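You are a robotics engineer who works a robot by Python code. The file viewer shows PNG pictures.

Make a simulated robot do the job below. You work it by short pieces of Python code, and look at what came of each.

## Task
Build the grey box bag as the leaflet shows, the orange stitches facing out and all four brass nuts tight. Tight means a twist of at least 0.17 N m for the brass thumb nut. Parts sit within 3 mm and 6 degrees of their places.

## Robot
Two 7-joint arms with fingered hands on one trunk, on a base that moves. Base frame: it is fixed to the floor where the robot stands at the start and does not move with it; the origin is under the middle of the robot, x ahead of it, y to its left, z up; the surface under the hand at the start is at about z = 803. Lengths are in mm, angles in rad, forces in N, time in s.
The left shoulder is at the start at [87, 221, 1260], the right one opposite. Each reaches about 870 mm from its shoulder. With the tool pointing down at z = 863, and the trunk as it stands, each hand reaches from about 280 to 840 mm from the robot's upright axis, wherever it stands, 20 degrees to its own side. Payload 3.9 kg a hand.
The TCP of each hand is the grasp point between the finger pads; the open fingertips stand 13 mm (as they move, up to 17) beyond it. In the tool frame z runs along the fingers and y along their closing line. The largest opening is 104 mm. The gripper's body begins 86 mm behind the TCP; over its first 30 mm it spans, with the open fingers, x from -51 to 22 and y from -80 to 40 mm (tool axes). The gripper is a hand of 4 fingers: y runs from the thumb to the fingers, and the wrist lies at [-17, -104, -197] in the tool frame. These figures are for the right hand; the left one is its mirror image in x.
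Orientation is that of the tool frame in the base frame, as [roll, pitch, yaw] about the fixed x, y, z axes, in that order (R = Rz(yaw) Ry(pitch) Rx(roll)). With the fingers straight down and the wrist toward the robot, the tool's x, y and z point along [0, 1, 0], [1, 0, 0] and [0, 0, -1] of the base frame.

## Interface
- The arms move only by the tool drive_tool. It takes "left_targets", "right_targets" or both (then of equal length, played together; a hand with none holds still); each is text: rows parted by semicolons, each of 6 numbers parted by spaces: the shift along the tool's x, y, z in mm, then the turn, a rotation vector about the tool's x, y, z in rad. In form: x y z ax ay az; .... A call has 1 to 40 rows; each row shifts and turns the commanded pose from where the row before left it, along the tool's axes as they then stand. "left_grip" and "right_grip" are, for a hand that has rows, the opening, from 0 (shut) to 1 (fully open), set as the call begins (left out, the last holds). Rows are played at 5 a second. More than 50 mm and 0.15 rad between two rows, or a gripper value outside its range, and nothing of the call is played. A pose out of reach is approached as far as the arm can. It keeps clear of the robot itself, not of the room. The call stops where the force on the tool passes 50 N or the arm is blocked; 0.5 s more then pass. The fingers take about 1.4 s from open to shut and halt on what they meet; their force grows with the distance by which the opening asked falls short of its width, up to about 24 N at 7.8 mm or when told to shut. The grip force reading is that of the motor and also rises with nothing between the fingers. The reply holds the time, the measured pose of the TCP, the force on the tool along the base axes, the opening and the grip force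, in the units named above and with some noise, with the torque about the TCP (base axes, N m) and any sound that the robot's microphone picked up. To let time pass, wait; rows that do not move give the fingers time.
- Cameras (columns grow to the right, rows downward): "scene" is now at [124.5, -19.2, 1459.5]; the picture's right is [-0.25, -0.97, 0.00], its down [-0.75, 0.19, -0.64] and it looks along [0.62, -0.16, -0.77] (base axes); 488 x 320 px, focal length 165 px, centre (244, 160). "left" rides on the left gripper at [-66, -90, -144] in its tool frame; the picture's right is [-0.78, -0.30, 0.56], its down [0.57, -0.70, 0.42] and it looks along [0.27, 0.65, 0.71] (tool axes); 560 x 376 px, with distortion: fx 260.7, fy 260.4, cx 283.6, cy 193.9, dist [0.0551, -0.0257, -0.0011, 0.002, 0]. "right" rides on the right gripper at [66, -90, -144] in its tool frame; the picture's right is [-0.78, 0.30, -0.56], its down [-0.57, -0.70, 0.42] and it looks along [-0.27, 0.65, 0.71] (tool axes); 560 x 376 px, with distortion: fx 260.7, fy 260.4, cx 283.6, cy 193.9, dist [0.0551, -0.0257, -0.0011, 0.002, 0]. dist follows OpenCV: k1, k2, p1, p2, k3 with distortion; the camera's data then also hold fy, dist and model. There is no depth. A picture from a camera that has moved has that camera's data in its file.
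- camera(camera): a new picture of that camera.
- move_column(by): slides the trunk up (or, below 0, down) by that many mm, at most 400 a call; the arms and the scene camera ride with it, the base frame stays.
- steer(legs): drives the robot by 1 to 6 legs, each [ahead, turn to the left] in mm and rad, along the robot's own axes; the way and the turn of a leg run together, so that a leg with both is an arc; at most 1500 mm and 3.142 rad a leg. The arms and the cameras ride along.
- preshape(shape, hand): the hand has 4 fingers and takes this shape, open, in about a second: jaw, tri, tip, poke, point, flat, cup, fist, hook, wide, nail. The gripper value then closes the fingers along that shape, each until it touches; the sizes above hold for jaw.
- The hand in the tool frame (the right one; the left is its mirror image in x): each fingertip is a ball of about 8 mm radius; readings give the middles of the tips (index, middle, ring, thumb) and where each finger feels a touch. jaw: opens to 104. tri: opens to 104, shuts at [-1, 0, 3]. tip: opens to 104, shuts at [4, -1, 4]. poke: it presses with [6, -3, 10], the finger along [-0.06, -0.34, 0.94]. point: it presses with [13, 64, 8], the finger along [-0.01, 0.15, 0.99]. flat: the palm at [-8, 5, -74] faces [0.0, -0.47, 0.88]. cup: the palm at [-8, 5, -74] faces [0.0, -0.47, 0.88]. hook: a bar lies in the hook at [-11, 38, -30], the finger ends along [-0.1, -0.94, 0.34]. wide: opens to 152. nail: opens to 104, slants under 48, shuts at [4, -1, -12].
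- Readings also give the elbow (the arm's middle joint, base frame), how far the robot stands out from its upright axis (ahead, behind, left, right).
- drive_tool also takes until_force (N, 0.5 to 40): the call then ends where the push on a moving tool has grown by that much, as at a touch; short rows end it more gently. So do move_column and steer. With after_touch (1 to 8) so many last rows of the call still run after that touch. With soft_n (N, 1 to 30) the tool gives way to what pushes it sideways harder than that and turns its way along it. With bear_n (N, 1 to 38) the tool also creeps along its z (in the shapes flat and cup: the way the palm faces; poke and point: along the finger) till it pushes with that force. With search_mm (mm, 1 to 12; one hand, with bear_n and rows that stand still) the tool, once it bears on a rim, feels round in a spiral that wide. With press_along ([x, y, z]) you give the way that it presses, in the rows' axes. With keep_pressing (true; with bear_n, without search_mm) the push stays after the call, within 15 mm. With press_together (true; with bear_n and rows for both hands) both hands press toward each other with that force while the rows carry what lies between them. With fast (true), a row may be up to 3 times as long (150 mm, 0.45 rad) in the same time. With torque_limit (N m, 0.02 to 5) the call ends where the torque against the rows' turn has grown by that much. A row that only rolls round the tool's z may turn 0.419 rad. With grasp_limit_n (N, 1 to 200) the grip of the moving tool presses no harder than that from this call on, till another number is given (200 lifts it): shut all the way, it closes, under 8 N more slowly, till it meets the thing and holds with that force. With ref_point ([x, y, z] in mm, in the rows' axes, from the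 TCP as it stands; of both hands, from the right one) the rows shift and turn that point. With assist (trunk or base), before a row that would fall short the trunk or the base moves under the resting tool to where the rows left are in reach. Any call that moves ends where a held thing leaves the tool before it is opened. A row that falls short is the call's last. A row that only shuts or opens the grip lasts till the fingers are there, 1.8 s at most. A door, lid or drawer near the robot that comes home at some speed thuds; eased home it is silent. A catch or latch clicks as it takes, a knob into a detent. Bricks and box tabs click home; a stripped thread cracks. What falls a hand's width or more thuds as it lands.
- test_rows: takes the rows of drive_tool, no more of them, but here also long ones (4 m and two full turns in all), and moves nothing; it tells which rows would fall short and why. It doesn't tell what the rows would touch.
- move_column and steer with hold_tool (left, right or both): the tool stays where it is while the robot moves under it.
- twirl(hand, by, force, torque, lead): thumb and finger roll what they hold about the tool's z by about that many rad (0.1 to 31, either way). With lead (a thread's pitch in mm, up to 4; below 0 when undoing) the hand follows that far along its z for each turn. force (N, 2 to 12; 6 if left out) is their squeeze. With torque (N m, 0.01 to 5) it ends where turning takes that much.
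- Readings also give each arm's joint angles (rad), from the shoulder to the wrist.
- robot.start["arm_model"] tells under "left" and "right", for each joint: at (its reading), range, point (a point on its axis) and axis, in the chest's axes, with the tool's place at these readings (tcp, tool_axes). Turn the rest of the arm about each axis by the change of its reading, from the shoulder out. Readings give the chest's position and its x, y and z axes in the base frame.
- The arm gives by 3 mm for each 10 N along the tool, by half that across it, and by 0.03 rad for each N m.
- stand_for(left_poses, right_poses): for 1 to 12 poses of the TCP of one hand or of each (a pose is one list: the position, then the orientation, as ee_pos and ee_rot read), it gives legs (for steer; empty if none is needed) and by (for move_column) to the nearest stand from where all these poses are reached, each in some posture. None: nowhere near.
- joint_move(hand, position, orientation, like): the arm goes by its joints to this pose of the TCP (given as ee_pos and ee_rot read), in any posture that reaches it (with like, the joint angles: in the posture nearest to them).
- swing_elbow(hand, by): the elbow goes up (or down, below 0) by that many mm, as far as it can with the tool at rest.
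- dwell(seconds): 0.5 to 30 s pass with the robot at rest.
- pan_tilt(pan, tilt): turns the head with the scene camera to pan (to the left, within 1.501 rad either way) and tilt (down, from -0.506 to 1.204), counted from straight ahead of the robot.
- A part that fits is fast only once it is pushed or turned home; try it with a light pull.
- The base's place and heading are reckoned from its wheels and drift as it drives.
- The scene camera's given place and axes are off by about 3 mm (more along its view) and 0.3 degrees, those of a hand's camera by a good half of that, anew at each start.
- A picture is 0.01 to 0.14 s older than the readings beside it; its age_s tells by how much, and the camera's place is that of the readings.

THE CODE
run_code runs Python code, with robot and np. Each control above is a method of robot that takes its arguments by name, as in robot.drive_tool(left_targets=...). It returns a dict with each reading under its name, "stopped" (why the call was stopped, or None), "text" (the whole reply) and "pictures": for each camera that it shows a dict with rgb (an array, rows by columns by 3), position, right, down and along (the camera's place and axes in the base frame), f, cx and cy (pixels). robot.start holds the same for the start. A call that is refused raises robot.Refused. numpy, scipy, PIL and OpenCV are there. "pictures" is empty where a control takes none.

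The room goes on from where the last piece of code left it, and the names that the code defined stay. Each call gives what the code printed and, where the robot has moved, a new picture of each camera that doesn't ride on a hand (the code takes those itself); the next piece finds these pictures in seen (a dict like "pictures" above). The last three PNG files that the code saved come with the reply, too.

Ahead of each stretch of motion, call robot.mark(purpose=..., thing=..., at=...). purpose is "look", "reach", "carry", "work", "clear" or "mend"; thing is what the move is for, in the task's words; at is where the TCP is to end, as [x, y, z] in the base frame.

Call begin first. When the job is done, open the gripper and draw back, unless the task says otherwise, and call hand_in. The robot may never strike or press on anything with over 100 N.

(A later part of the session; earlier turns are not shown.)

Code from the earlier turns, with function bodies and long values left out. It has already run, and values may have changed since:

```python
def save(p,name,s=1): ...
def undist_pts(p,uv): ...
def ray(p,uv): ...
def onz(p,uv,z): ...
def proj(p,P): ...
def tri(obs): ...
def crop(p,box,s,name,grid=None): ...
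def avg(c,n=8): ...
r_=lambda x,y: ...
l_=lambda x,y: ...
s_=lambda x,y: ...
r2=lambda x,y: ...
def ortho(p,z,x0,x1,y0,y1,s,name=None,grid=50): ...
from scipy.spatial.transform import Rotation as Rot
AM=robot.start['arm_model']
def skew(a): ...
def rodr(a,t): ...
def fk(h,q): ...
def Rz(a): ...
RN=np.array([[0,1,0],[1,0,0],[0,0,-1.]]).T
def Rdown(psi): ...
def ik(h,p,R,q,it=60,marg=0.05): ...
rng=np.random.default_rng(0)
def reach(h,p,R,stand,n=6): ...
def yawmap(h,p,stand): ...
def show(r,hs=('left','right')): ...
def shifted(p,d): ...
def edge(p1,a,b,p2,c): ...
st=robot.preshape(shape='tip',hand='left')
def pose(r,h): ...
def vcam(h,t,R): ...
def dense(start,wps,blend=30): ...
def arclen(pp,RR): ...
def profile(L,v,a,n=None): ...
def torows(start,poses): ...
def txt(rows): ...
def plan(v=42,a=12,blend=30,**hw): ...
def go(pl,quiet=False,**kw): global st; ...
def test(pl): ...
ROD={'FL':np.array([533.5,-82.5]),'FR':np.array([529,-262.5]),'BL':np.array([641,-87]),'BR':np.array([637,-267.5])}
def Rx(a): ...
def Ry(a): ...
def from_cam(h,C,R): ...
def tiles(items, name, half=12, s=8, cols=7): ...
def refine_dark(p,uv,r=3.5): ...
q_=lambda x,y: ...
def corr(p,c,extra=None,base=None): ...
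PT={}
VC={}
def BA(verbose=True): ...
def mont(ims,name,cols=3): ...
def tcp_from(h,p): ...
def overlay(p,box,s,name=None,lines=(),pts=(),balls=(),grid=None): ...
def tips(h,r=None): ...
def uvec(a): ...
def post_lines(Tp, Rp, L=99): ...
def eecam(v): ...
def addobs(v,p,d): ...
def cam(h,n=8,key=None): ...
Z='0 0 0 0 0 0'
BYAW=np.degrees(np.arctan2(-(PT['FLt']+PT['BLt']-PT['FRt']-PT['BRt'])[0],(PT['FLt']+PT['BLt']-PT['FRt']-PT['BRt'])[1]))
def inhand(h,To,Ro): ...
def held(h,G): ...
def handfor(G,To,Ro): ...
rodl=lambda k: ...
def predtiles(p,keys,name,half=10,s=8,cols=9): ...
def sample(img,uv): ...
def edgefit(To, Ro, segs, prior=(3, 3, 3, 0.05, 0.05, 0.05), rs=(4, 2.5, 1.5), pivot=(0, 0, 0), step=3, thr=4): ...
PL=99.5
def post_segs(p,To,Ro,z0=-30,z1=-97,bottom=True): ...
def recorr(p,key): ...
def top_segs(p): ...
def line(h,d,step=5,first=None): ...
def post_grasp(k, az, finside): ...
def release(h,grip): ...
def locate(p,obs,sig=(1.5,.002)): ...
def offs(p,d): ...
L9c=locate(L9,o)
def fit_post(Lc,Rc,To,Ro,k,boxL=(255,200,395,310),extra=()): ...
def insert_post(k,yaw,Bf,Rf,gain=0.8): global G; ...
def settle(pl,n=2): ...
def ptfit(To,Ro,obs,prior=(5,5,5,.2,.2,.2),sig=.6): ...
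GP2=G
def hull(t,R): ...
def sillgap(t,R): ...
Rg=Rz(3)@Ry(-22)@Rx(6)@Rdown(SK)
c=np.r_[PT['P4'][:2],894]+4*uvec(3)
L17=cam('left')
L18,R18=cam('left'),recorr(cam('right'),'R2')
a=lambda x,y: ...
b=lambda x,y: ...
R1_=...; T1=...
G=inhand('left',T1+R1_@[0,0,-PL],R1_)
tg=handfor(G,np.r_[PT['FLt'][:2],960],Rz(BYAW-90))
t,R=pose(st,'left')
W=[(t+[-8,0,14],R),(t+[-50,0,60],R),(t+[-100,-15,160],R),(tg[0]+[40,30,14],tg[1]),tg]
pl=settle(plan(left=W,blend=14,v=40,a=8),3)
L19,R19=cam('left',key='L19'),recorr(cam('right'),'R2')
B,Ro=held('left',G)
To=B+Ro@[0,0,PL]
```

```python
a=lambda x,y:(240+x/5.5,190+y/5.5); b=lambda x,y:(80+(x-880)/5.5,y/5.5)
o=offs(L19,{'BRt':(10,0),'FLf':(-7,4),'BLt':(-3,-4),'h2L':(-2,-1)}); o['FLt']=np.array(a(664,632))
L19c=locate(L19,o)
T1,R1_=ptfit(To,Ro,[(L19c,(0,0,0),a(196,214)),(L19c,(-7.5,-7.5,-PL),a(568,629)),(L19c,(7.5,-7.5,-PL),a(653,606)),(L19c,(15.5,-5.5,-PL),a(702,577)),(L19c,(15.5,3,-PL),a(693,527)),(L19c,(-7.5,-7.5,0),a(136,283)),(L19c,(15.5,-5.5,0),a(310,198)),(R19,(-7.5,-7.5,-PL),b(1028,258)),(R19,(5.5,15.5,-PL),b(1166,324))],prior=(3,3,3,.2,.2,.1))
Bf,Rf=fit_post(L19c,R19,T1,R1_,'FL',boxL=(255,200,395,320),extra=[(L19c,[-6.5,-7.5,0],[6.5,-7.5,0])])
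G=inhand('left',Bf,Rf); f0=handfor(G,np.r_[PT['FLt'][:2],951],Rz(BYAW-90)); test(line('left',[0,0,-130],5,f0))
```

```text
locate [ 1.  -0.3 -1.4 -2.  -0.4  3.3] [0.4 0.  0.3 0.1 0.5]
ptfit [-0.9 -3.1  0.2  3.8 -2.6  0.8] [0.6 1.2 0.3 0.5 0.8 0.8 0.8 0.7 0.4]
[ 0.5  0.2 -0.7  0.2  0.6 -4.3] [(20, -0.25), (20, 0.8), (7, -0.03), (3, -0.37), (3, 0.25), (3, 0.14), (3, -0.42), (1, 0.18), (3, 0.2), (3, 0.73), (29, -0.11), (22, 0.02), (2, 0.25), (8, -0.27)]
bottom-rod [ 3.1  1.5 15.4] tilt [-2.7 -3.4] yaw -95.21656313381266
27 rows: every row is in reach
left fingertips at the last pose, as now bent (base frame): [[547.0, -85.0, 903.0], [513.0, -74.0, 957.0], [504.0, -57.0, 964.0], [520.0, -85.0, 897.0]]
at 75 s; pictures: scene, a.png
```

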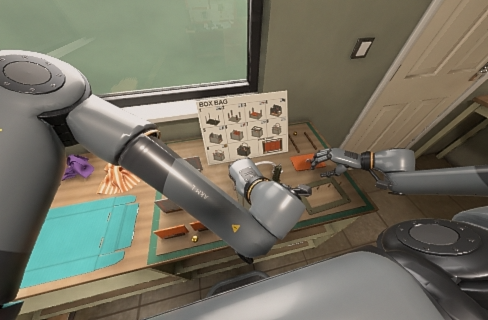

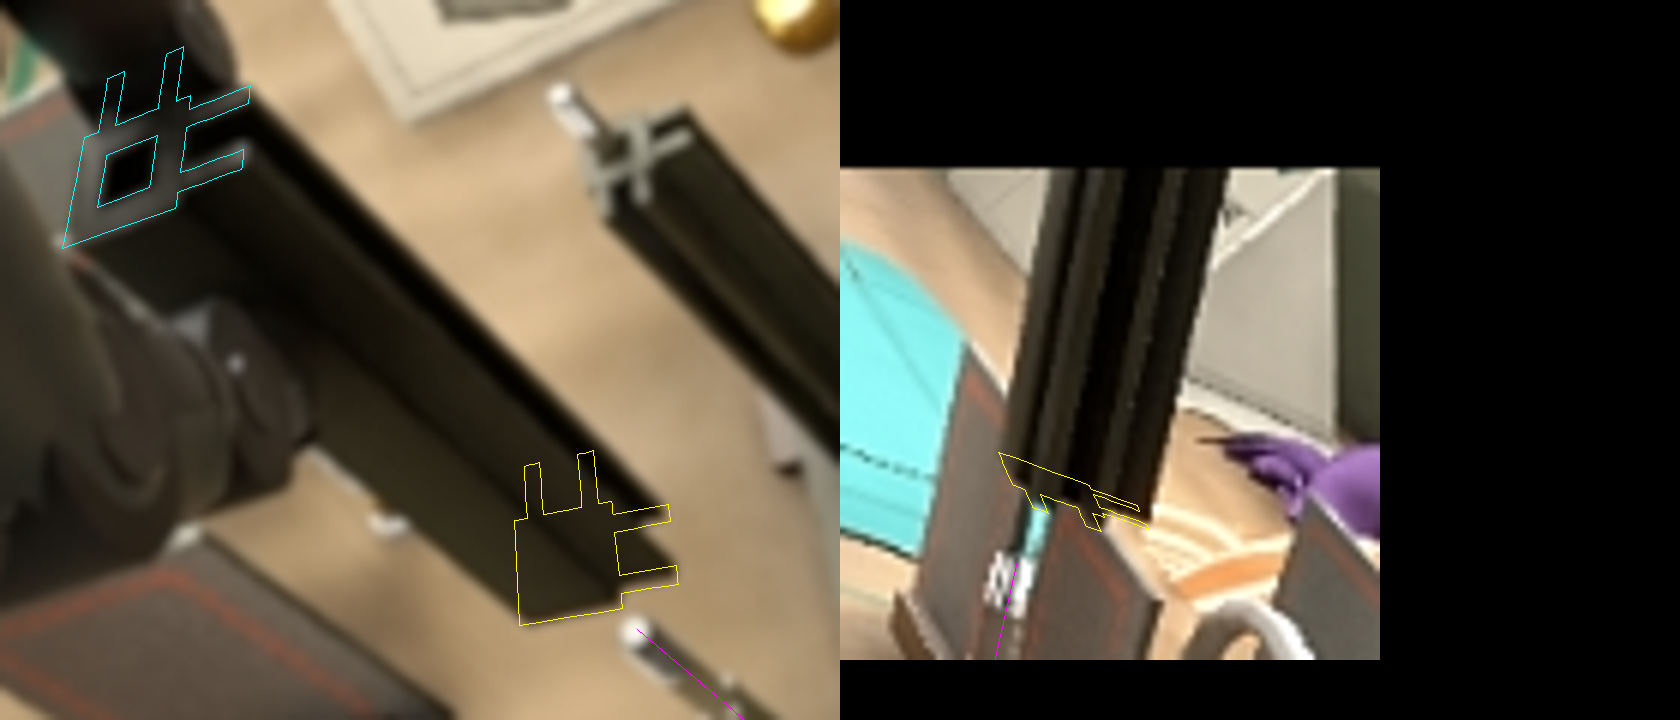

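```python
Rf2=Rot.from_rotvec(Rf[:,2]*np.radians(3)).as_matrix()@Rf
insert_post('FL',BYAW-90,Bf+[0.1,0.2,0],Rf2,0.95)
L20,R20=cam('left'),recorr(cam('right'),'R2')
mont([overlay(L20,(220,150,420,340),4),overlay(R20,(40,0,200,190),4)],'a.png',2)
```

```text
t 77.7 stopped stopped in row 10 (left hand): the force on the tool changed by as much as was asked; the commanded pose now lies on the row's line, as far along as the tool got
left [ 532.9  -80.5 1003.2] [2.864, 0.017, 1.792] F [ 0.6  0.2 -0.7] M [0.0, -0.02, -0.01] w 15.8 g 11.3
left joints allow a turn about the tool's z of: [3.491, -0.349]
stopped in row 10 (left hand): the force on the tool changed by as much as was asked; the commanded pose now lies on the row's line, as far along as the tool got
left_touch [[-6.6, 12.9, 4.2], None, None, [-0.6, -10.1, 4.5]]
bottom [534.2 -83.6 919.9]
at 78 s; pictures: scene, a.png
```

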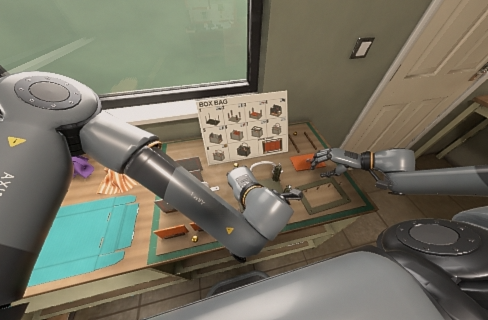

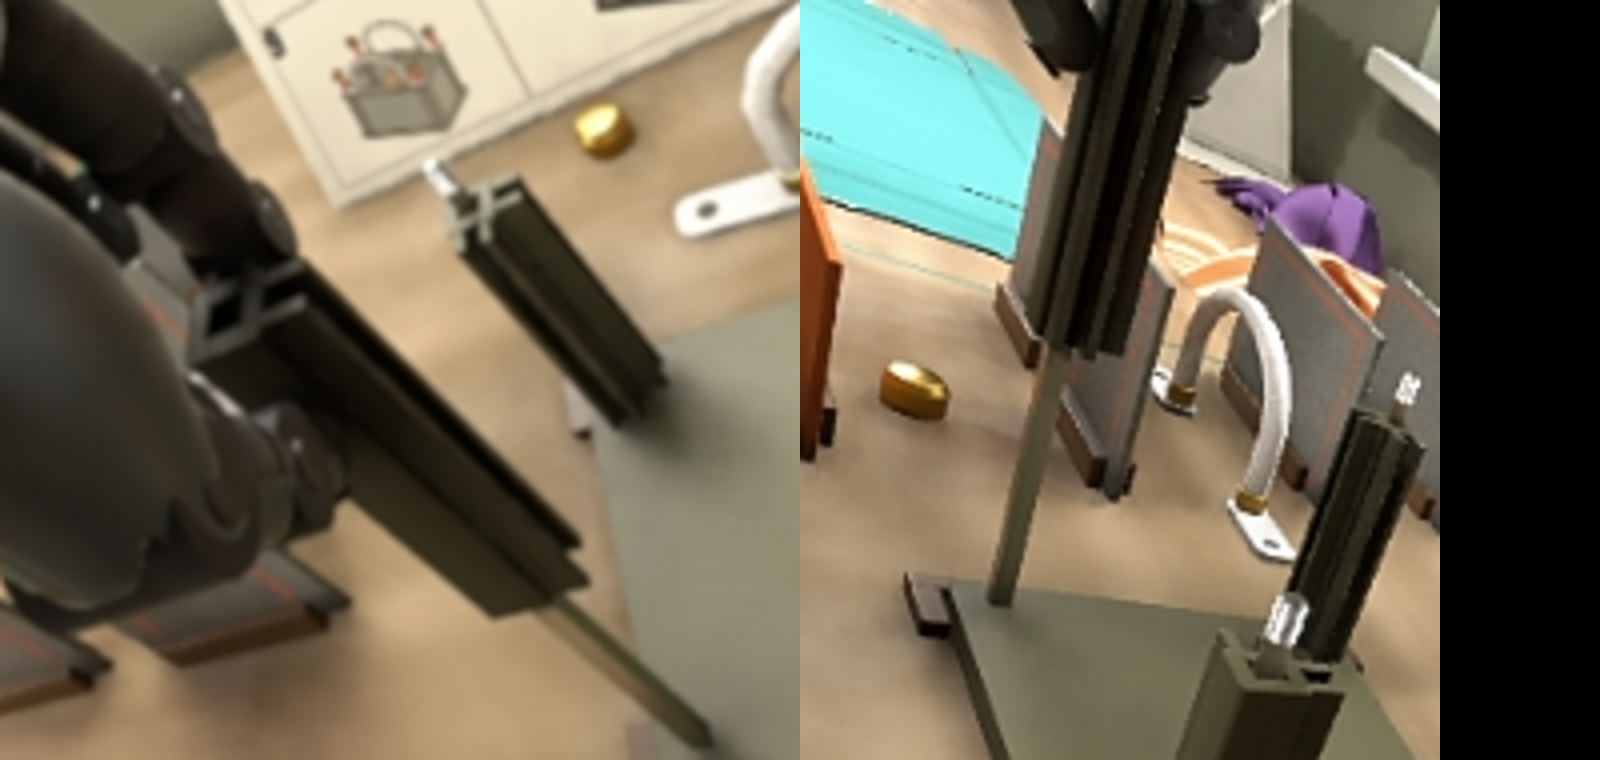

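```python
B,Ro=held('left',G); To=B+Ro@[0,0,PL]
mont([overlay(L20,(255,200,405,345),6,lines=post_lines(To,Ro,PL)+[rodl('FL')]),overlay(R20,(80,0,160,120),7,lines=post_lines(To,Ro,PL)+[rodl('FL')])],'a.png',2)
mont([ortho(L20,To[2],To[0]-25,To[0]+25,To[1]-25,To[1]+25,12,None,10),ortho(L20,B[2],B[0]-25,B[0]+25,B[1]-25,B[1]+25,12,None,10)],'b.png',2)
```

```text
at 78 s; pictures: a.png, b.png
```

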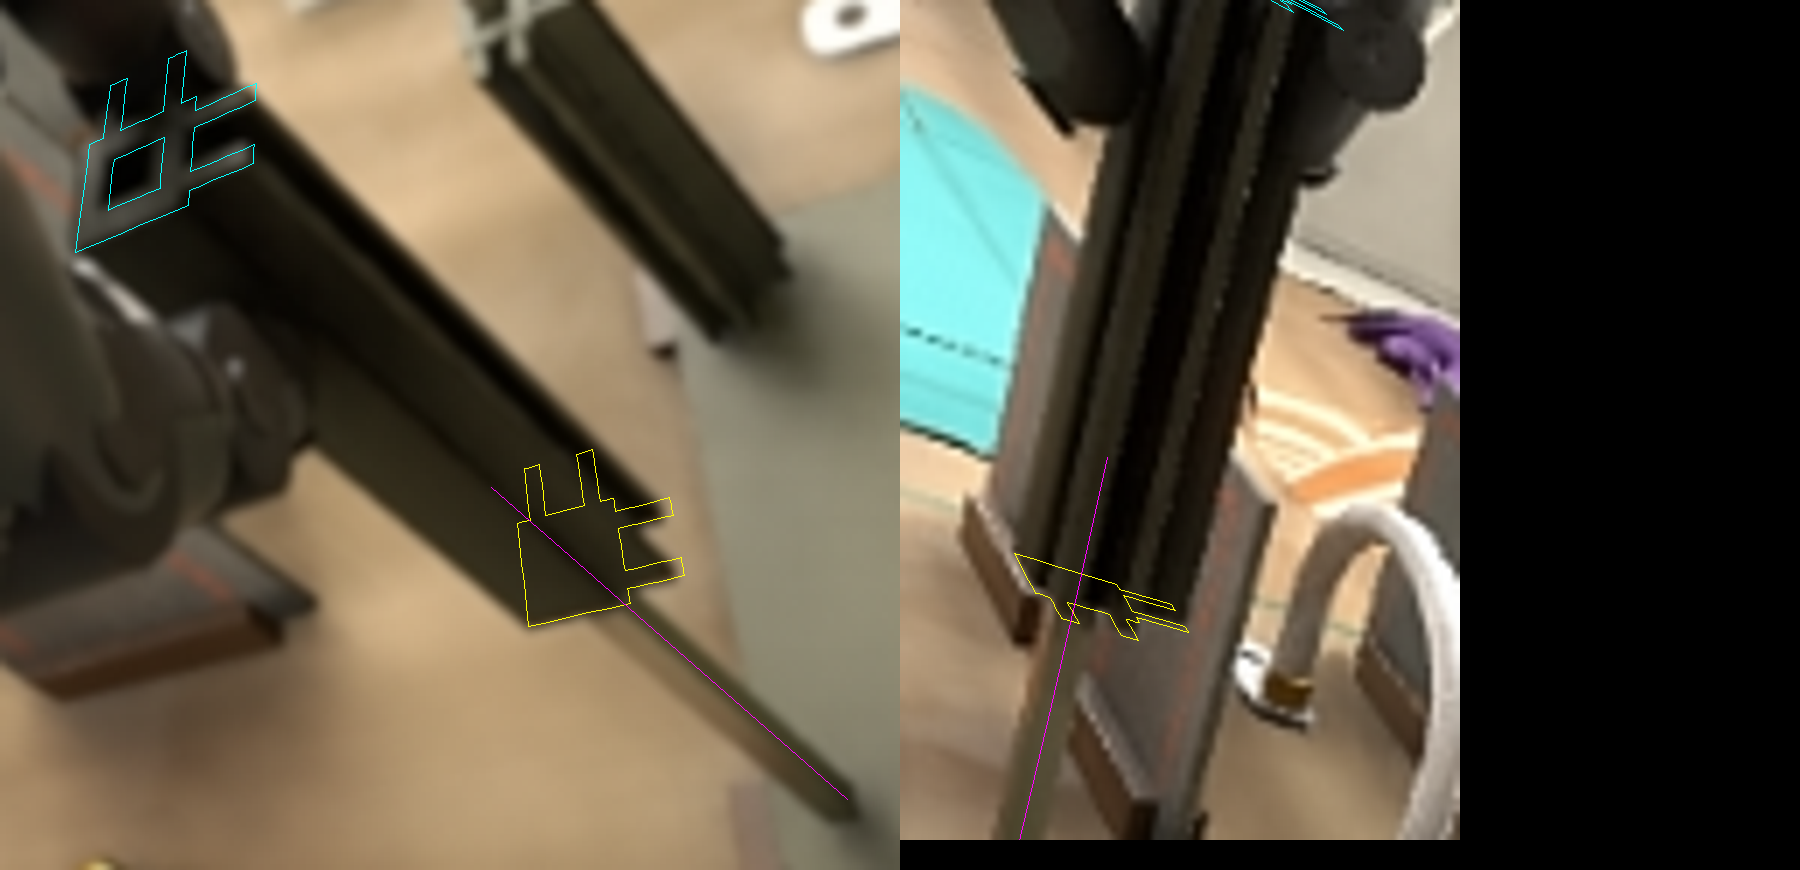

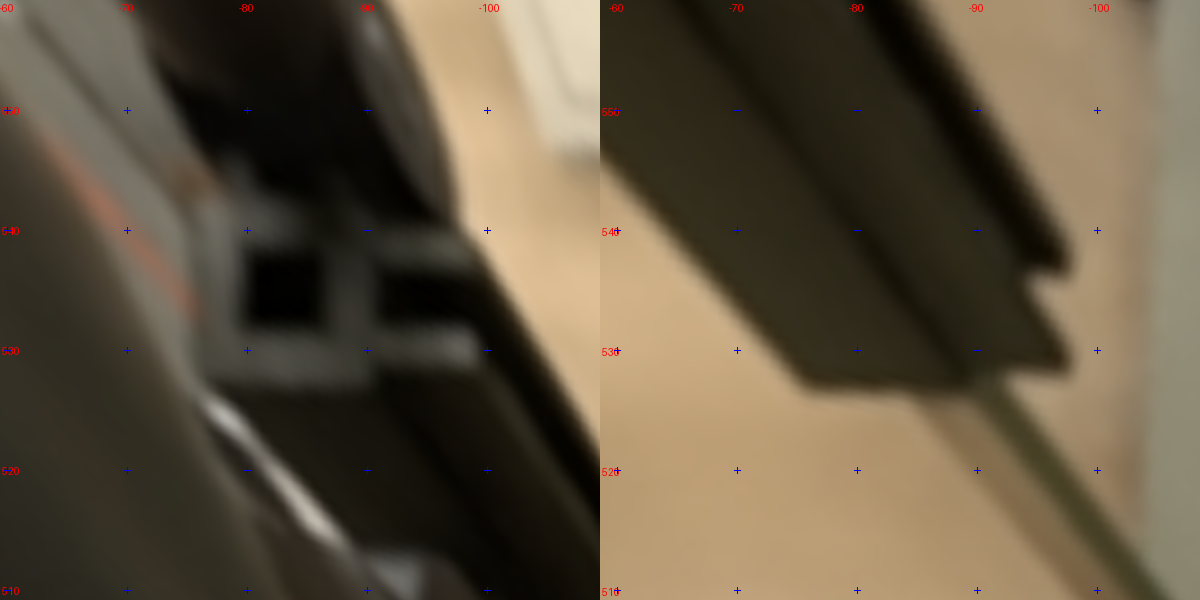

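```python
go(line('left',[-0.4,0,-98],5),until_force=5)
print(held('left',G)[0])
L20,R20=cam('left'),recorr(cam('right'),'R2')
mont([overlay(L20,(220,150,420,340),4),overlay(R20,(40,0,200,190),4)],'a.png',2)
```

```text
t 82.5 stopped stopped in row 20 (left hand): the force on the tool changed by as much as was asked; the commanded pose now lies on the row's line, as far along as the tool got
left [533.7 -80.2 907.1] [2.864, 0.018, 1.793] F [-0.6  0.9  0.9] M [-0.03, -0.01, -0.03] w 16.0 g 11.7
left joints allow a turn about the tool's z of: [4.363, -0.524]
stopped in row 20 (left hand): the force on the tool changed by as much as was asked; the commanded pose now lies on the row's line, as far along as the tool got
left_touch [[-7.0, 13.4, 3.5], None, None, [-1.4, -8.9, 3.9]]
[535.1 -83.4 823.8]
at 83 s; pictures: scene, a.png
```

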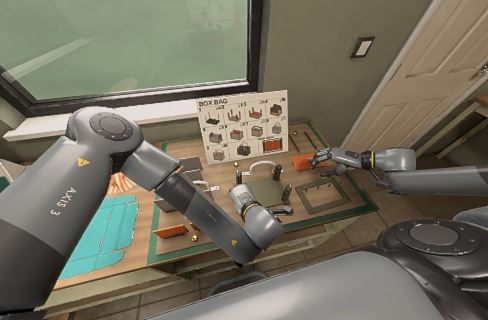

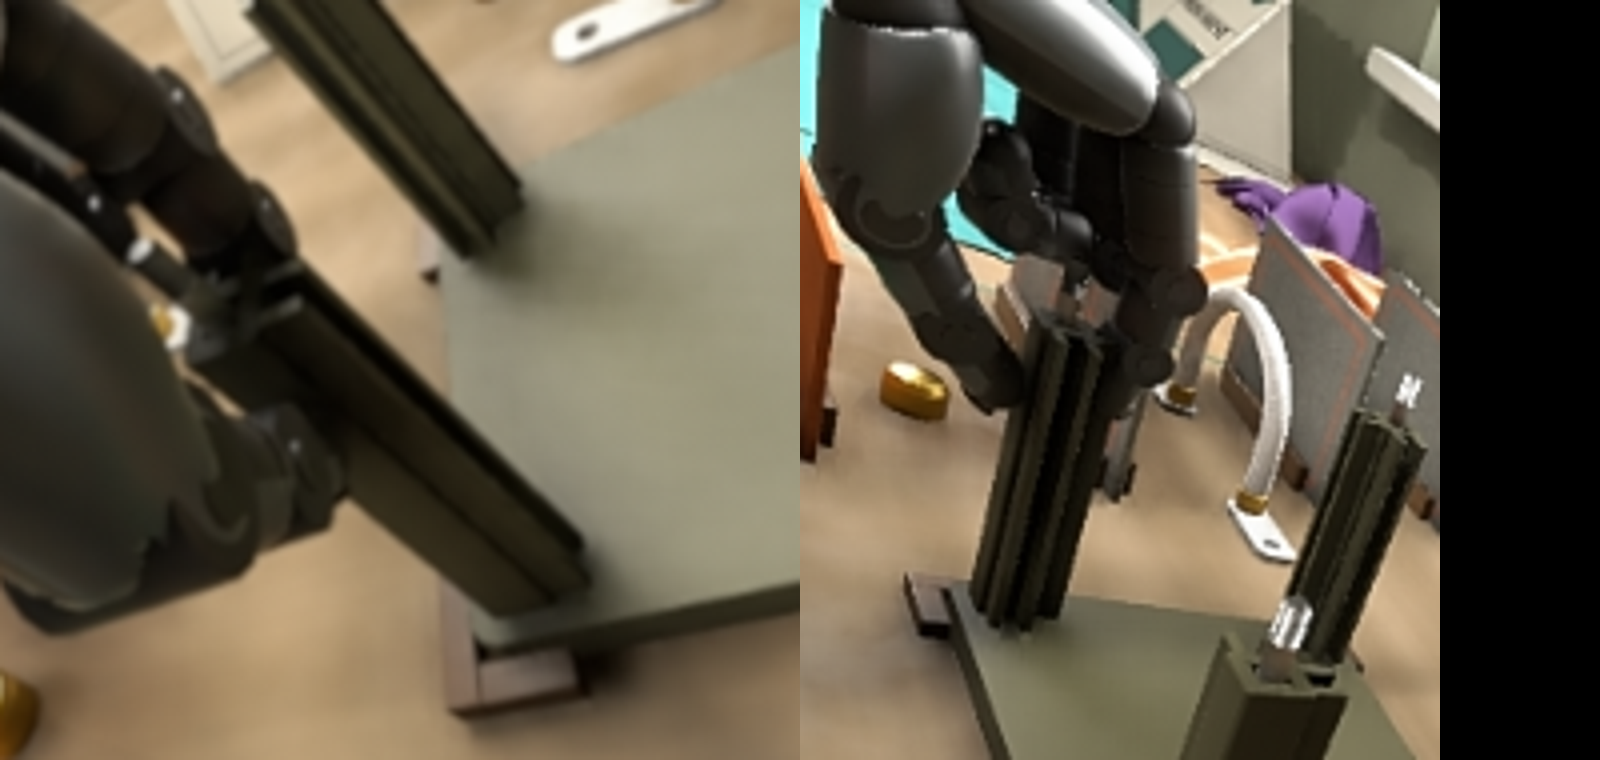

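```python
mont([ortho(p,816,640,770,-560,-370,4,None,20) for p in (VC['R0'],VC['R1'],VC['R2'],L9c)],'a.png',2)
mont([overlay(VC['R0'],(275,195,320,240),10,grid=5),overlay(VC['R2'],(322,328,367,373),10,grid=5),overlay(L9c,(283,165,328,210),10,grid=5)],'b.png',3)
t,R=pose(st,'left')
cW1=(PT['W1R']+PT['W1L'])/2; cW2=(PT['W2R']+PT['W2L'])/2; print(cW1,cW2)
for sg in (-1,1):
    test(plan(left=[(t+[0,0,85],R),((620,60,1000),Rdown(sg*30)),((690,110,990),Rdown(sg*90)),(cW1+[0,0,50],Rdown(sg*150)),(cW1+[0,0,40],Rdown(sg*180+BYAW)),(cW1+[0,0,-12],Rdown(sg*180+BYAW))]))
```

```text
[712.  137.8 911.5] [786.3 135.4 911.4]
33 rows: every row is in reach
left fingertips at the last pose, as now bent (base frame): [[700.0, 145.0, 895.0], [713.0, 126.0, 955.0], [715.0, 107.0, 963.0], [727.0, 136.0, 896.0]]
30 rows: left hand would fall short: row 24, 25, 26, 27, 28 (row 24: joint 3, 7 at its end (1 is at the shoulder); short by 3.0 mm and 0.105 rad; another posture of the arm reaches the last pose; with assist the robot looks for a place from which the rows are in reach)
left fingertips at the last pose, as now bent (base frame): [[700.0, 145.0, 895.0], [713.0, 126.0, 955.0], [715.0, 107.0, 963.0], [727.0, 136.0, 896.0]]
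at 83 s; pictures: scene, a.png, b.png
```

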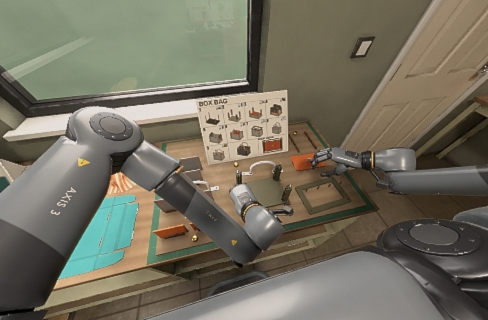

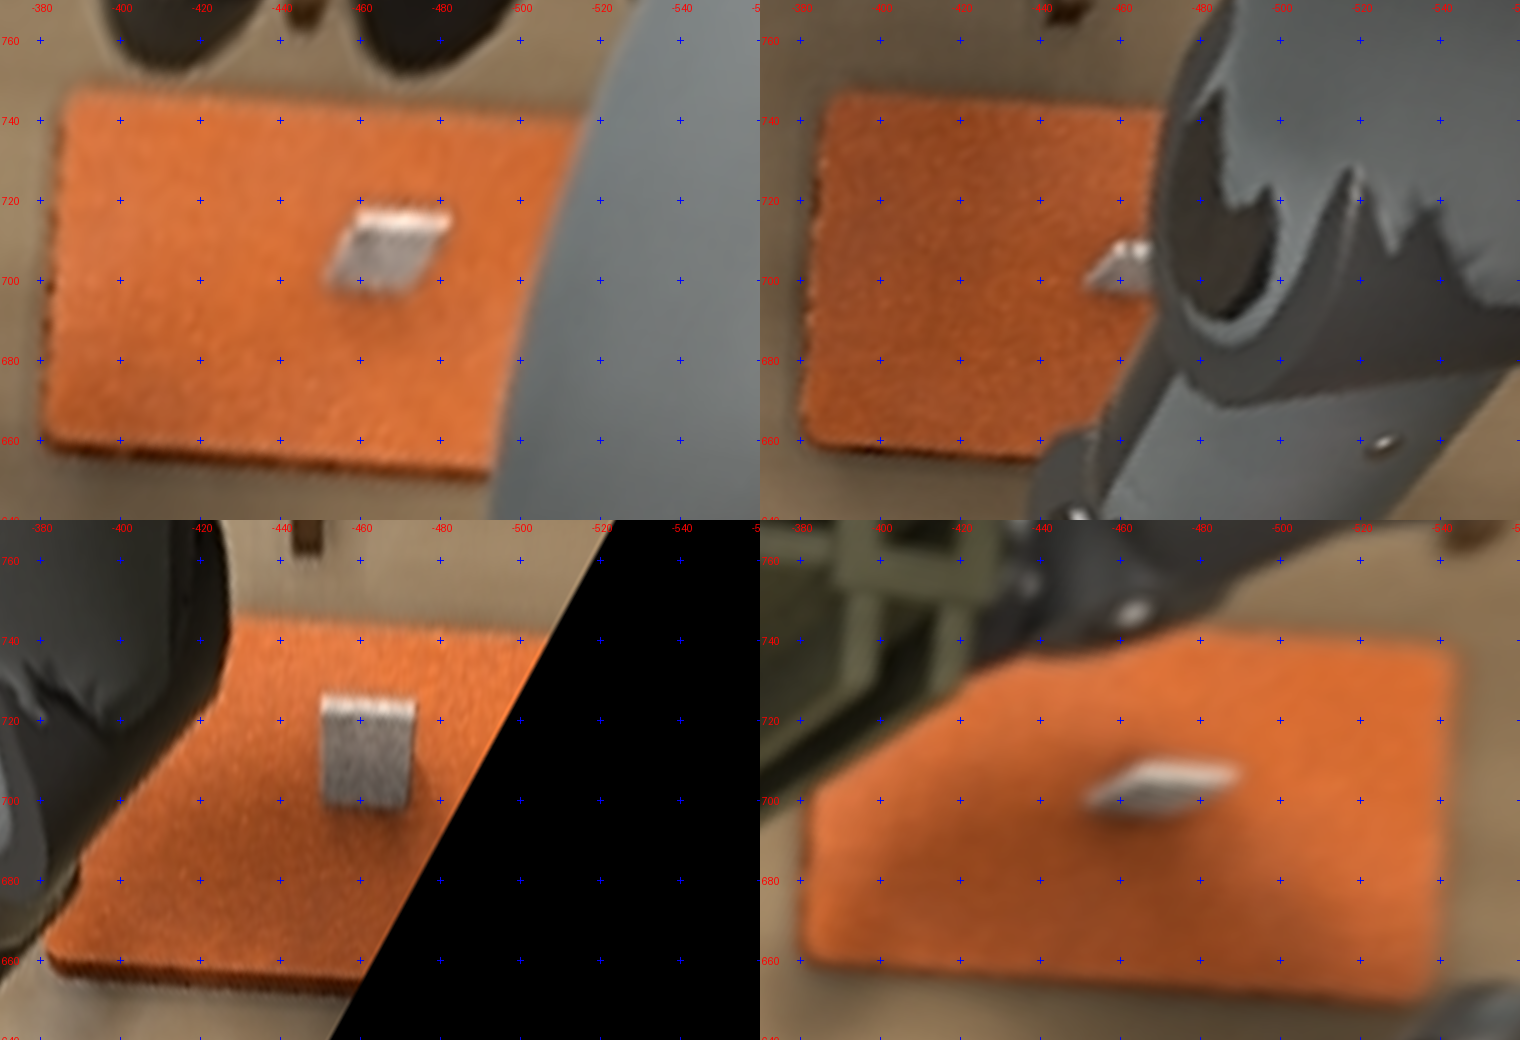

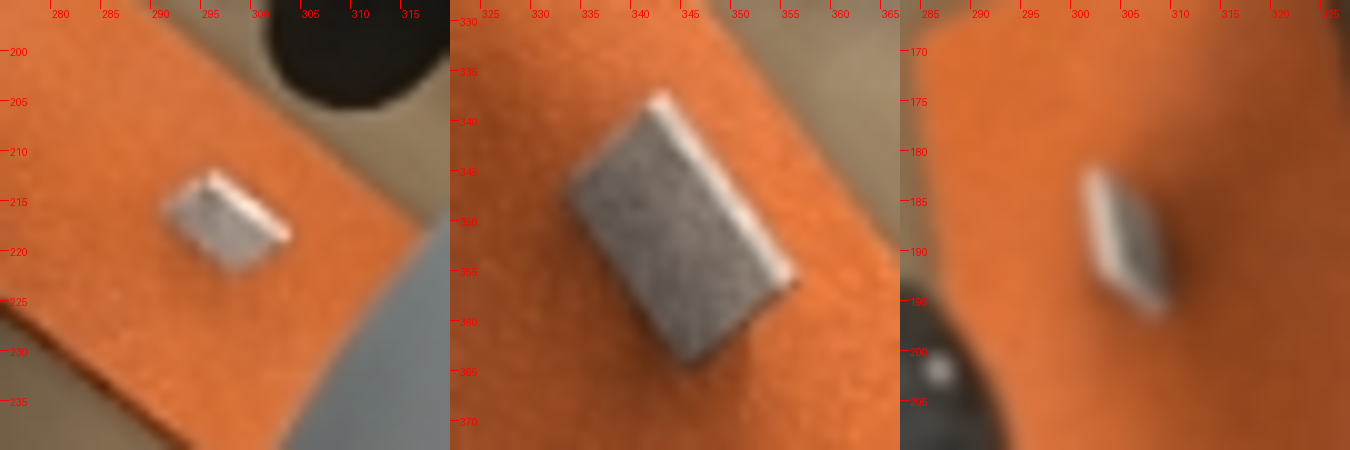

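```python
for psi,p in [(-100,(690,90,1000)),(-110,(680,70,1020)),(-120,(680,60,1020)),(-110,(660,30,1030)),(-110,(660,30,1060))]:
    c=vcam('left',np.array(p,float),Rdown(psi)); print(psi,p,c['position'],{k:proj(c,[PT[k+'t'],PT[k+'f']]).round().astype(int).tolist() for k in ROD})
```

```text
-100 (690, 90, 1000) [ 640.6  190.1 1144. ] {'FL': [[343, 68], [374, 128]], 'FR': [[284, 37], [317, 89]], 'BL': [[279, 132], [321, 176]], 'BR': [[239, 85], [278, 127]]}
-110 (680, 70, 1020) [ 648.8  177.1 1164. ] {'FL': [[325, 103], [358, 153]], 'FR': [[261, 78], [297, 121]], 'BL': [[272, 167], [315, 203]], 'BR': [[223, 126], [264, 160]]}
-120 (680, 60, 1020) [ 667.8  170.9 1164. ] {'FL': [[305, 117], [341, 163]], 'FR': [[238, 103], [276, 141]], 'BL': [[262, 185], [307, 217]], 'BR': [[205, 152], [249, 183]]}
-110 (660, 30, 1030) [ 628.8  137.1 1174. ] {'FL': [[340, 129], [371, 176]], 'FR': [[269, 96], [305, 137]], 'BL': [[284, 197], [326, 228]], 'BR': [[229, 145], [271, 178]]}
-110 (660, 30, 1060) [ 628.8  137.1 1204. ] {'FL': [[349, 143], [377, 184]], 'FR': [[279, 108], [312, 146]], 'BL': [[296, 206], [334, 234]], 'BR': [[241, 155], [279, 185]]}
at 83 s; pictures: none, as the robot has not moved
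```

```python
t,R=pose(st,'left'); tr,Rr=pose(st,'right')
LIN=np.array([699.5,-462.5,816]); LY=-3.3
Rg=Rdown(LY); tg=LIN+[0,0,15]-Rg@np.array([-1.5,0,0])
WL=[(t+[0,0,95],R),((610,0,1015),Ry(-5)@Rdown(-35)),((660,30,1010),Rdown(-95))]
WR=[((650,-450,930),Rz(10)@Ry(-8)@RN),(tg+[0,0,55],Rg),(tg+[0,0,32],Rg)]
test(plan(left=WL,right=WR))
robot.mark(purpose='clear',thing='corner post',at=(t+[0,0,60]).tolist())
release('left',0.38)
robot.mark(purpose='reach',thing='orange liner',at=tg.tolist())
go(settle(plan(left=WL,right=WR,blend=25)),right_grip=0.25)
L21,R21=cam('left',key='L21'),cam('right',key='R21')
save(L21,'a.png',2.5); save(R21,'b.png',2.5)
ortho(R21,816,640,770,-560,-370,6,'c.png',20)
```

```text
20 rows: right hand would fall short: row 17, 18, 19, 20 (row 17: joint 1, 2, 5 at its end (1 is at the shoulder); short by 4.0 mm and 0.017 rad; another posture of the arm reaches the last pose; with assist the robot looks for a place from which the rows are in reach)
left fingertips at the last pose, as now bent (base frame): [[650.0, 18.0, 1006.0], [670.0, 30.0, 1066.0], [689.0, 30.0, 1074.0], [660.0, 44.0, 1007.0]]
right fingertips at the last pose, as now bent (base frame): [[723.0, -453.0, 858.0], [723.0, -473.0, 858.0], [722.0, -494.0, 861.0], [676.0, -460.0, 859.0]]
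t 90.2 stopped None
left [ 650.5   25.8 1009.1] [3.132, -0.016, 0.121] F [-0.7  0.6 -0.2] M [0.0, 0.03, 0.03] w 40.3 g 0.2
right [ 688.9 -459.5  896.8] [3.108, -0.007, 1.576] F [-0.3  0.  -1. ] M [0.02, 0.03, 0.03] w 26.2 g 0.1
right hand out of reach, approached as far as the arm can: row 17 (row 17: joint 1, 2 at its end (1 is at the shoulder); short by 6.0 mm and 0.017 rad)
left joints allow a turn about the tool's z of: [6.283, -3.316]
right joints allow a turn about the tool's z of: [0.0, 0.0]
at 90 s; pictures: scene, a.png, b.png, c.png
```

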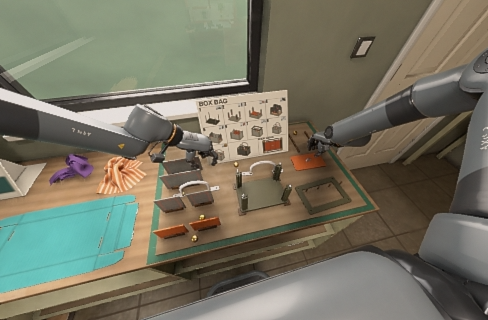

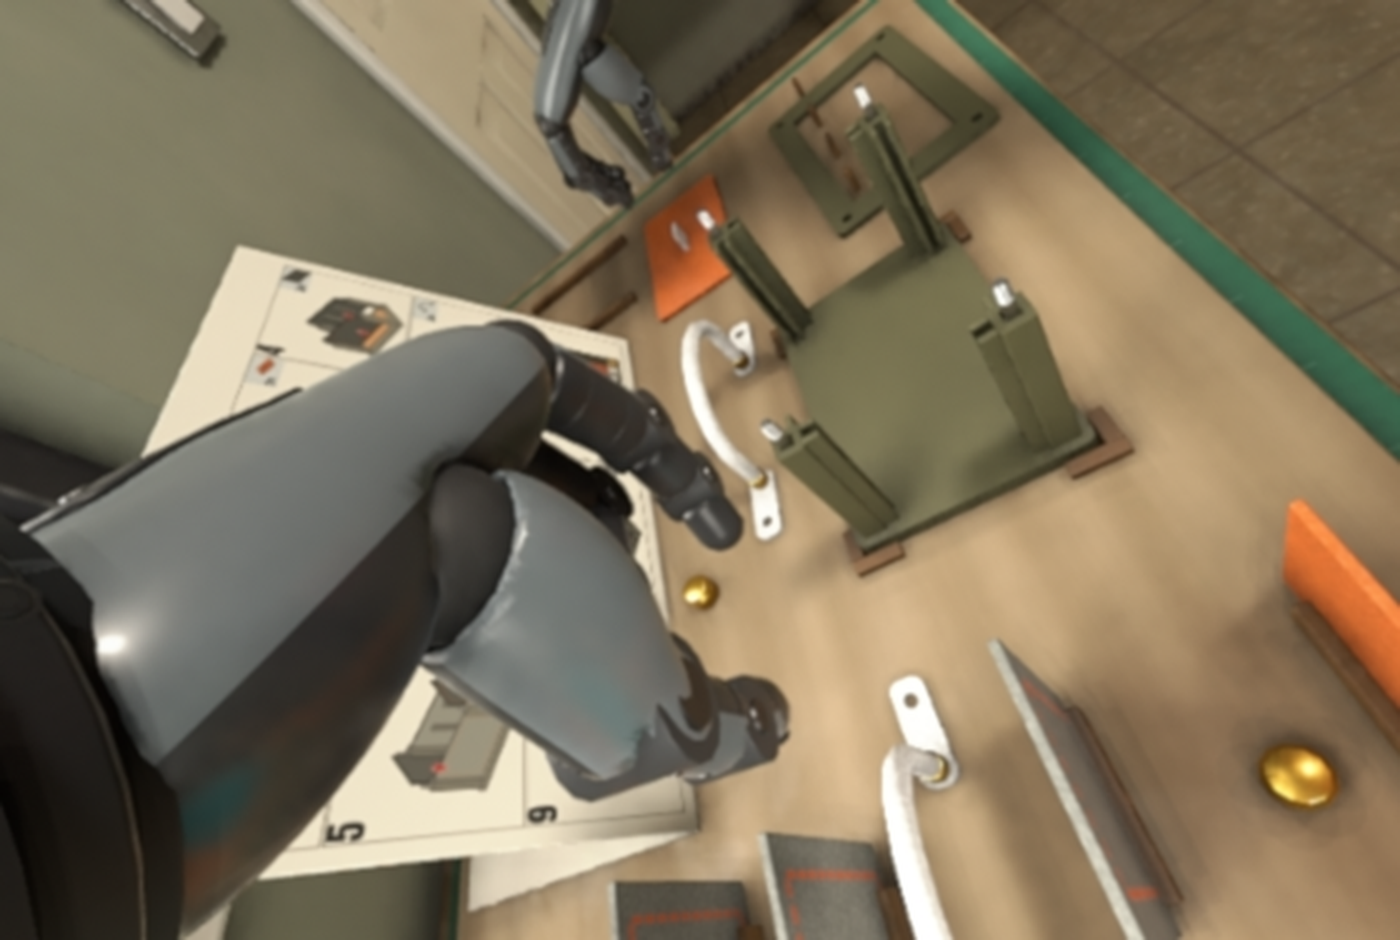

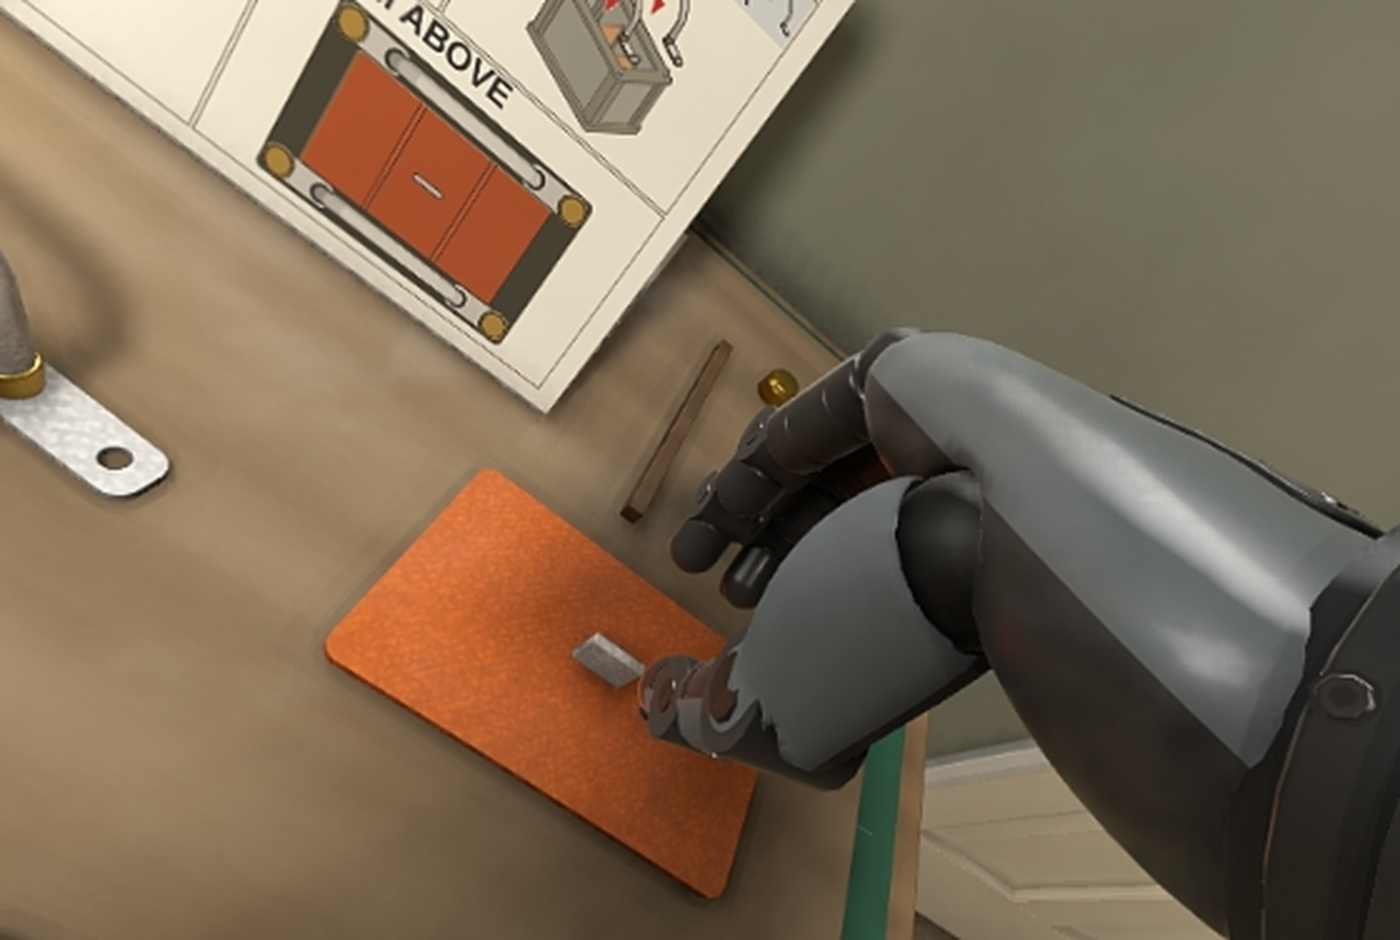

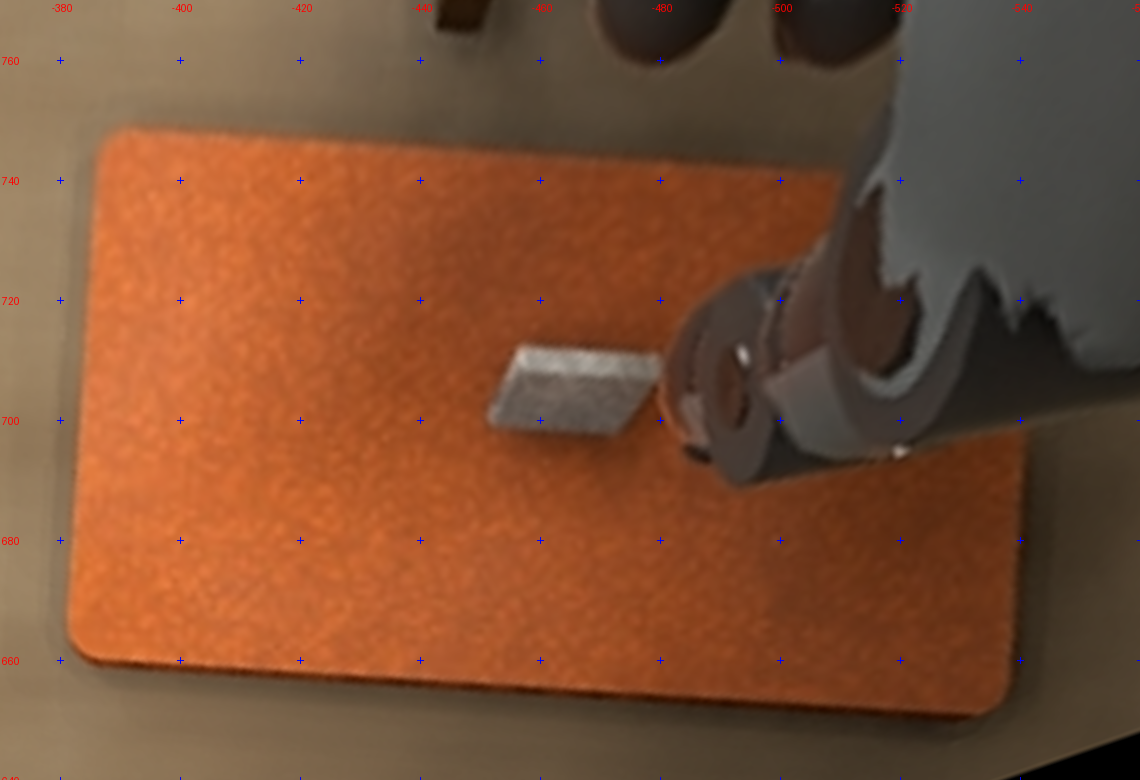

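```python
np.set_printoptions(precision=2,suppress=True)
print(st['right_joint angles'],st['right_elbow'],st['left_joint angles'],st['left_elbow'],st['chest position'])
def chest(): return np.array(st['chest position'],float)
def family(h,p,R,n=60,dz=0):
    m=AM[h]; out=[]
    for i in range(n):
        q,ok=ik(h,np.array(p,float)-chest()-[0,0,dz],R,rng.uniform(m['rng'][:,0],m['rng'][:,1]),60)
        if ok: out.append((np.minimum(q-m['rng'][:,0],m['rng'][:,1]-q).min(),q,fk(h,q)[2][3]+chest()))
    out.sort(key=lambda o:-o[0]); return out
for p in [tg+[0,0,32],(584,-173,980),(584,-173,845)]:
    print(p)
    for mg,q,e in family('right',p,Rg)[:60:4]: print('  ',round(mg,2),q,e.round())
```

```text
[-1.157, 2.562, 0.328, 1.674, 2.693, 0.108, -0.274] [383.5, -408.5, 1373.1] [2.178, 0.843, -2.553, 1.948, 0.501, 0.375, 1.162] [459.3, 303.9, 1437.7] [146.5, -0.2, 1248.0]
[ 699.59 -461.    863.  ]
   0.8 [-0.01  0.91 -0.11  1.72  0.73 -0.94  0.29] [ 244. -449. 1068.]
   0.76 [ 0.6   1.57 -1.27  1.75  0.73 -0.37  1.06] [ 299. -504. 1247.]
   0.39 [ 1.5   0.02  2.18  1.47 -0.76 -1.08 -1.5 ] [ 520. -174. 1215.]
   0.25 [ 1.24 -0.15  1.8   1.52 -0.54 -1.23 -1.28] [ 492. -153. 1141.]
   0.07 [ 1.14 -0.19  1.97  1.69  2.79  1.28  1.6 ] [ 474. -148. 1110.]
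   0.05 [ 1.11 -0.2   1.94  1.69  2.81  1.29  1.62] [ 470. -148. 1104.]
   0.05 [ 1.31  1.54 -2.13  1.45 -0.96  0.09  2.95] [ 347. -485. 1297.]
(584, -173, 980)
   0.17 [ 2.16  1.27 -2.34  2.34 -2.25  0.84 -1.34] [ 395. -406. 1425.]
   0.15 [ 0.33  1.2  -0.4   2.36 -2.41  1.43 -2.11] [ 310. -482. 1150.]
   0.15 [ 1.67  1.48 -1.83  2.36 -2.26  1.02 -1.59] [ 373. -460. 1351.]
   0.07 [-0.06  0.27 -0.44  2.45 -0.11 -1.72  0.52] [ 224. -289.  965.]
   0.05 [-0.03  0.4  -0.46  2.46 -0.03 -1.71  0.64] [ 233. -325.  976.]
(584, -173, 845)
   0.31 [-0.21  0.48 -0.57  2.2  -0.15 -1.26  0.76] [ 175. -342.  986.]
   0.27 [ 0.04  0.93 -0.85  2.24 -0.01 -1.22  1.22] [ 246. -442. 1058.]
   0.23 [ 0.64  1.26 -1.49  2.28  0.06 -1.12  1.74] [ 345. -477. 1173.]
   0.11 [-0.4  -0.29 -0.31  2.14 -0.39 -1.18  0.05] [ 143. -130.  982.]
   0.05 [ 0.04  0.92 -0.47  2.18 -2.81  1.22 -2.25] [ 253. -445. 1064.]
at 90 s; pictures: none, as the robot has not moved
```

```python
qc=np.array(st['right_joint angles'])
print(fk('right',qc)[0]+chest(),pose(st,'right')[0])
def jpath(h,q0,q1,n=9):
    for s in np.linspace(0,1,n):
        t,R,pts,_=fk(h,q0+(q1-q0)*s); print('   ',(t+chest()).round(),'z',R[:,2],'elbow',(pts[3]+chest()).round())
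def selfmotion(h,q,p,R,step,n):
    out=[]; q=q.copy(); prev=None; m=AM[h]
    for i in range(n):
        t,Rc,pts,axs=fk(h,q); J=np.vstack([np.cross(axs,t-pts).T/300,axs.T]); nv=np.linalg.svd(J)[2][-1]
        if prev is None: nv*=np.sign(nv[0])*np.sign(step)
        elif nv@prev<0: nv=-nv
        prev=nv; q=q+nv*abs(step)
        for _ in range(3):
            t,Rc,pts,axs=fk(h,q); J=np.vstack([np.cross(axs,t-pts).T/300,axs.T]); e=np.r_[(p-t)/300,Rot.from_matrix(R@Rc.T).as_rotvec()]; q=q+np.linalg.pinv(J)@e
        out.append((q.copy(),fk(h,q)[2][3]+chest(),bool(((q>m['rng'][:,0])&(q<m['rng'][:,1])).all())))
    return out
t0_,R0_,_,_=fk('right',qc)
for sg in (1,-1):
    print(sg)
    for q,e,ok in selfmotion('right',qc,t0_,R0_,sg*0.1,50)[::4]: print('  ',q,e.round(),ok)
```

```text
[ 687.49 -458.81  895.33] [ 688.9 -459.5  896.8]
1
   [-1.15  2.57  0.31  1.69  2.63  0.13 -0.2 ] [ 386. -409. 1374.] False
   [-1.13  2.65  0.21  1.72  2.41  0.21  0.09] [ 397. -395. 1378.] False
   [-1.12  2.78  0.08  1.75  2.25  0.35  0.37] [ 417. -366. 1381.] False
   [-1.14  2.98 -0.08  1.75  2.2   0.52  0.61] [ 445. -321. 1374.] False
   [-1.21  3.21 -0.24  1.74  2.23  0.71  0.81] [ 469. -270. 1351.] False
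   [-1.32  3.42 -0.41  1.72  2.31  0.89  0.99] [ 483. -222. 1311.] False
   [-1.47  3.61 -0.6   1.7   2.42  1.05  1.16] [ 485. -186. 1261.] False
   [-1.65  3.75 -0.82  1.67  2.55  1.17  1.33] [ 475. -164. 1209.] False
   [-1.85  3.85 -1.05  1.64  2.69  1.27  1.49] [ 458. -156. 1160.] False
   [-2.07  3.89 -1.29  1.6   2.84  1.33  1.64] [ 434. -160. 1116.] False
   [-2.29  3.89 -1.54  1.57  3.    1.37  1.8 ] [ 407. -173. 1079.] False
   [-2.5   3.84 -1.78  1.54  3.17  1.38  1.96] [ 376. -196. 1050.] False
   [-2.69  3.74 -2.02  1.52  3.34  1.36  2.12] [ 344. -228. 1029.] False
-1
   [-1.16  2.55  0.34  1.66  2.76  0.09 -0.35] [ 383. -413. 1372.] False
   [-1.18  2.53  0.39  1.61  3.02  0.04 -0.63] [ 380. -417. 1369.] False
   [-1.19  2.53  0.4   1.55  3.3  -0.02 -0.91] [ 380. -418. 1368.] False
   [-1.19  2.55  0.37  1.5   3.58 -0.07 -1.18] [ 384. -415. 1368.] False
   [-1.18  2.59  0.31  1.45  3.87 -0.13 -1.43] [ 390. -408. 1369.] False
   [-1.17  2.66  0.2   1.42  4.17 -0.22 -1.64] [ 402. -394. 1371.] False
   [-1.16  2.79  0.04  1.39  4.45 -0.34 -1.78] [ 420. -368. 1373.] False
   [-1.18  2.96 -0.15  1.39  4.71 -0.5  -1.83] [ 444. -330. 1367.] False
   [-1.24  3.16 -0.34  1.39  4.92 -0.67 -1.8 ] [ 466. -285. 1349.] False
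   [-1.32  3.36 -0.54  1.39  5.12 -0.84 -1.72] [ 481. -242. 1318.] False
   [-1.44  3.54 -0.76  1.4   5.3  -0.99 -1.61] [ 486. -206. 1277.] False
   [-1.6   3.69 -0.99  1.42  5.48 -1.11 -1.49] [ 482. -180. 1232.] False
   [-1.77  3.79 -1.23  1.43  5.66 -1.22 -1.36] [ 469. -165. 1186.] False
at 90 s; pictures: none, as the robot has not moved
```

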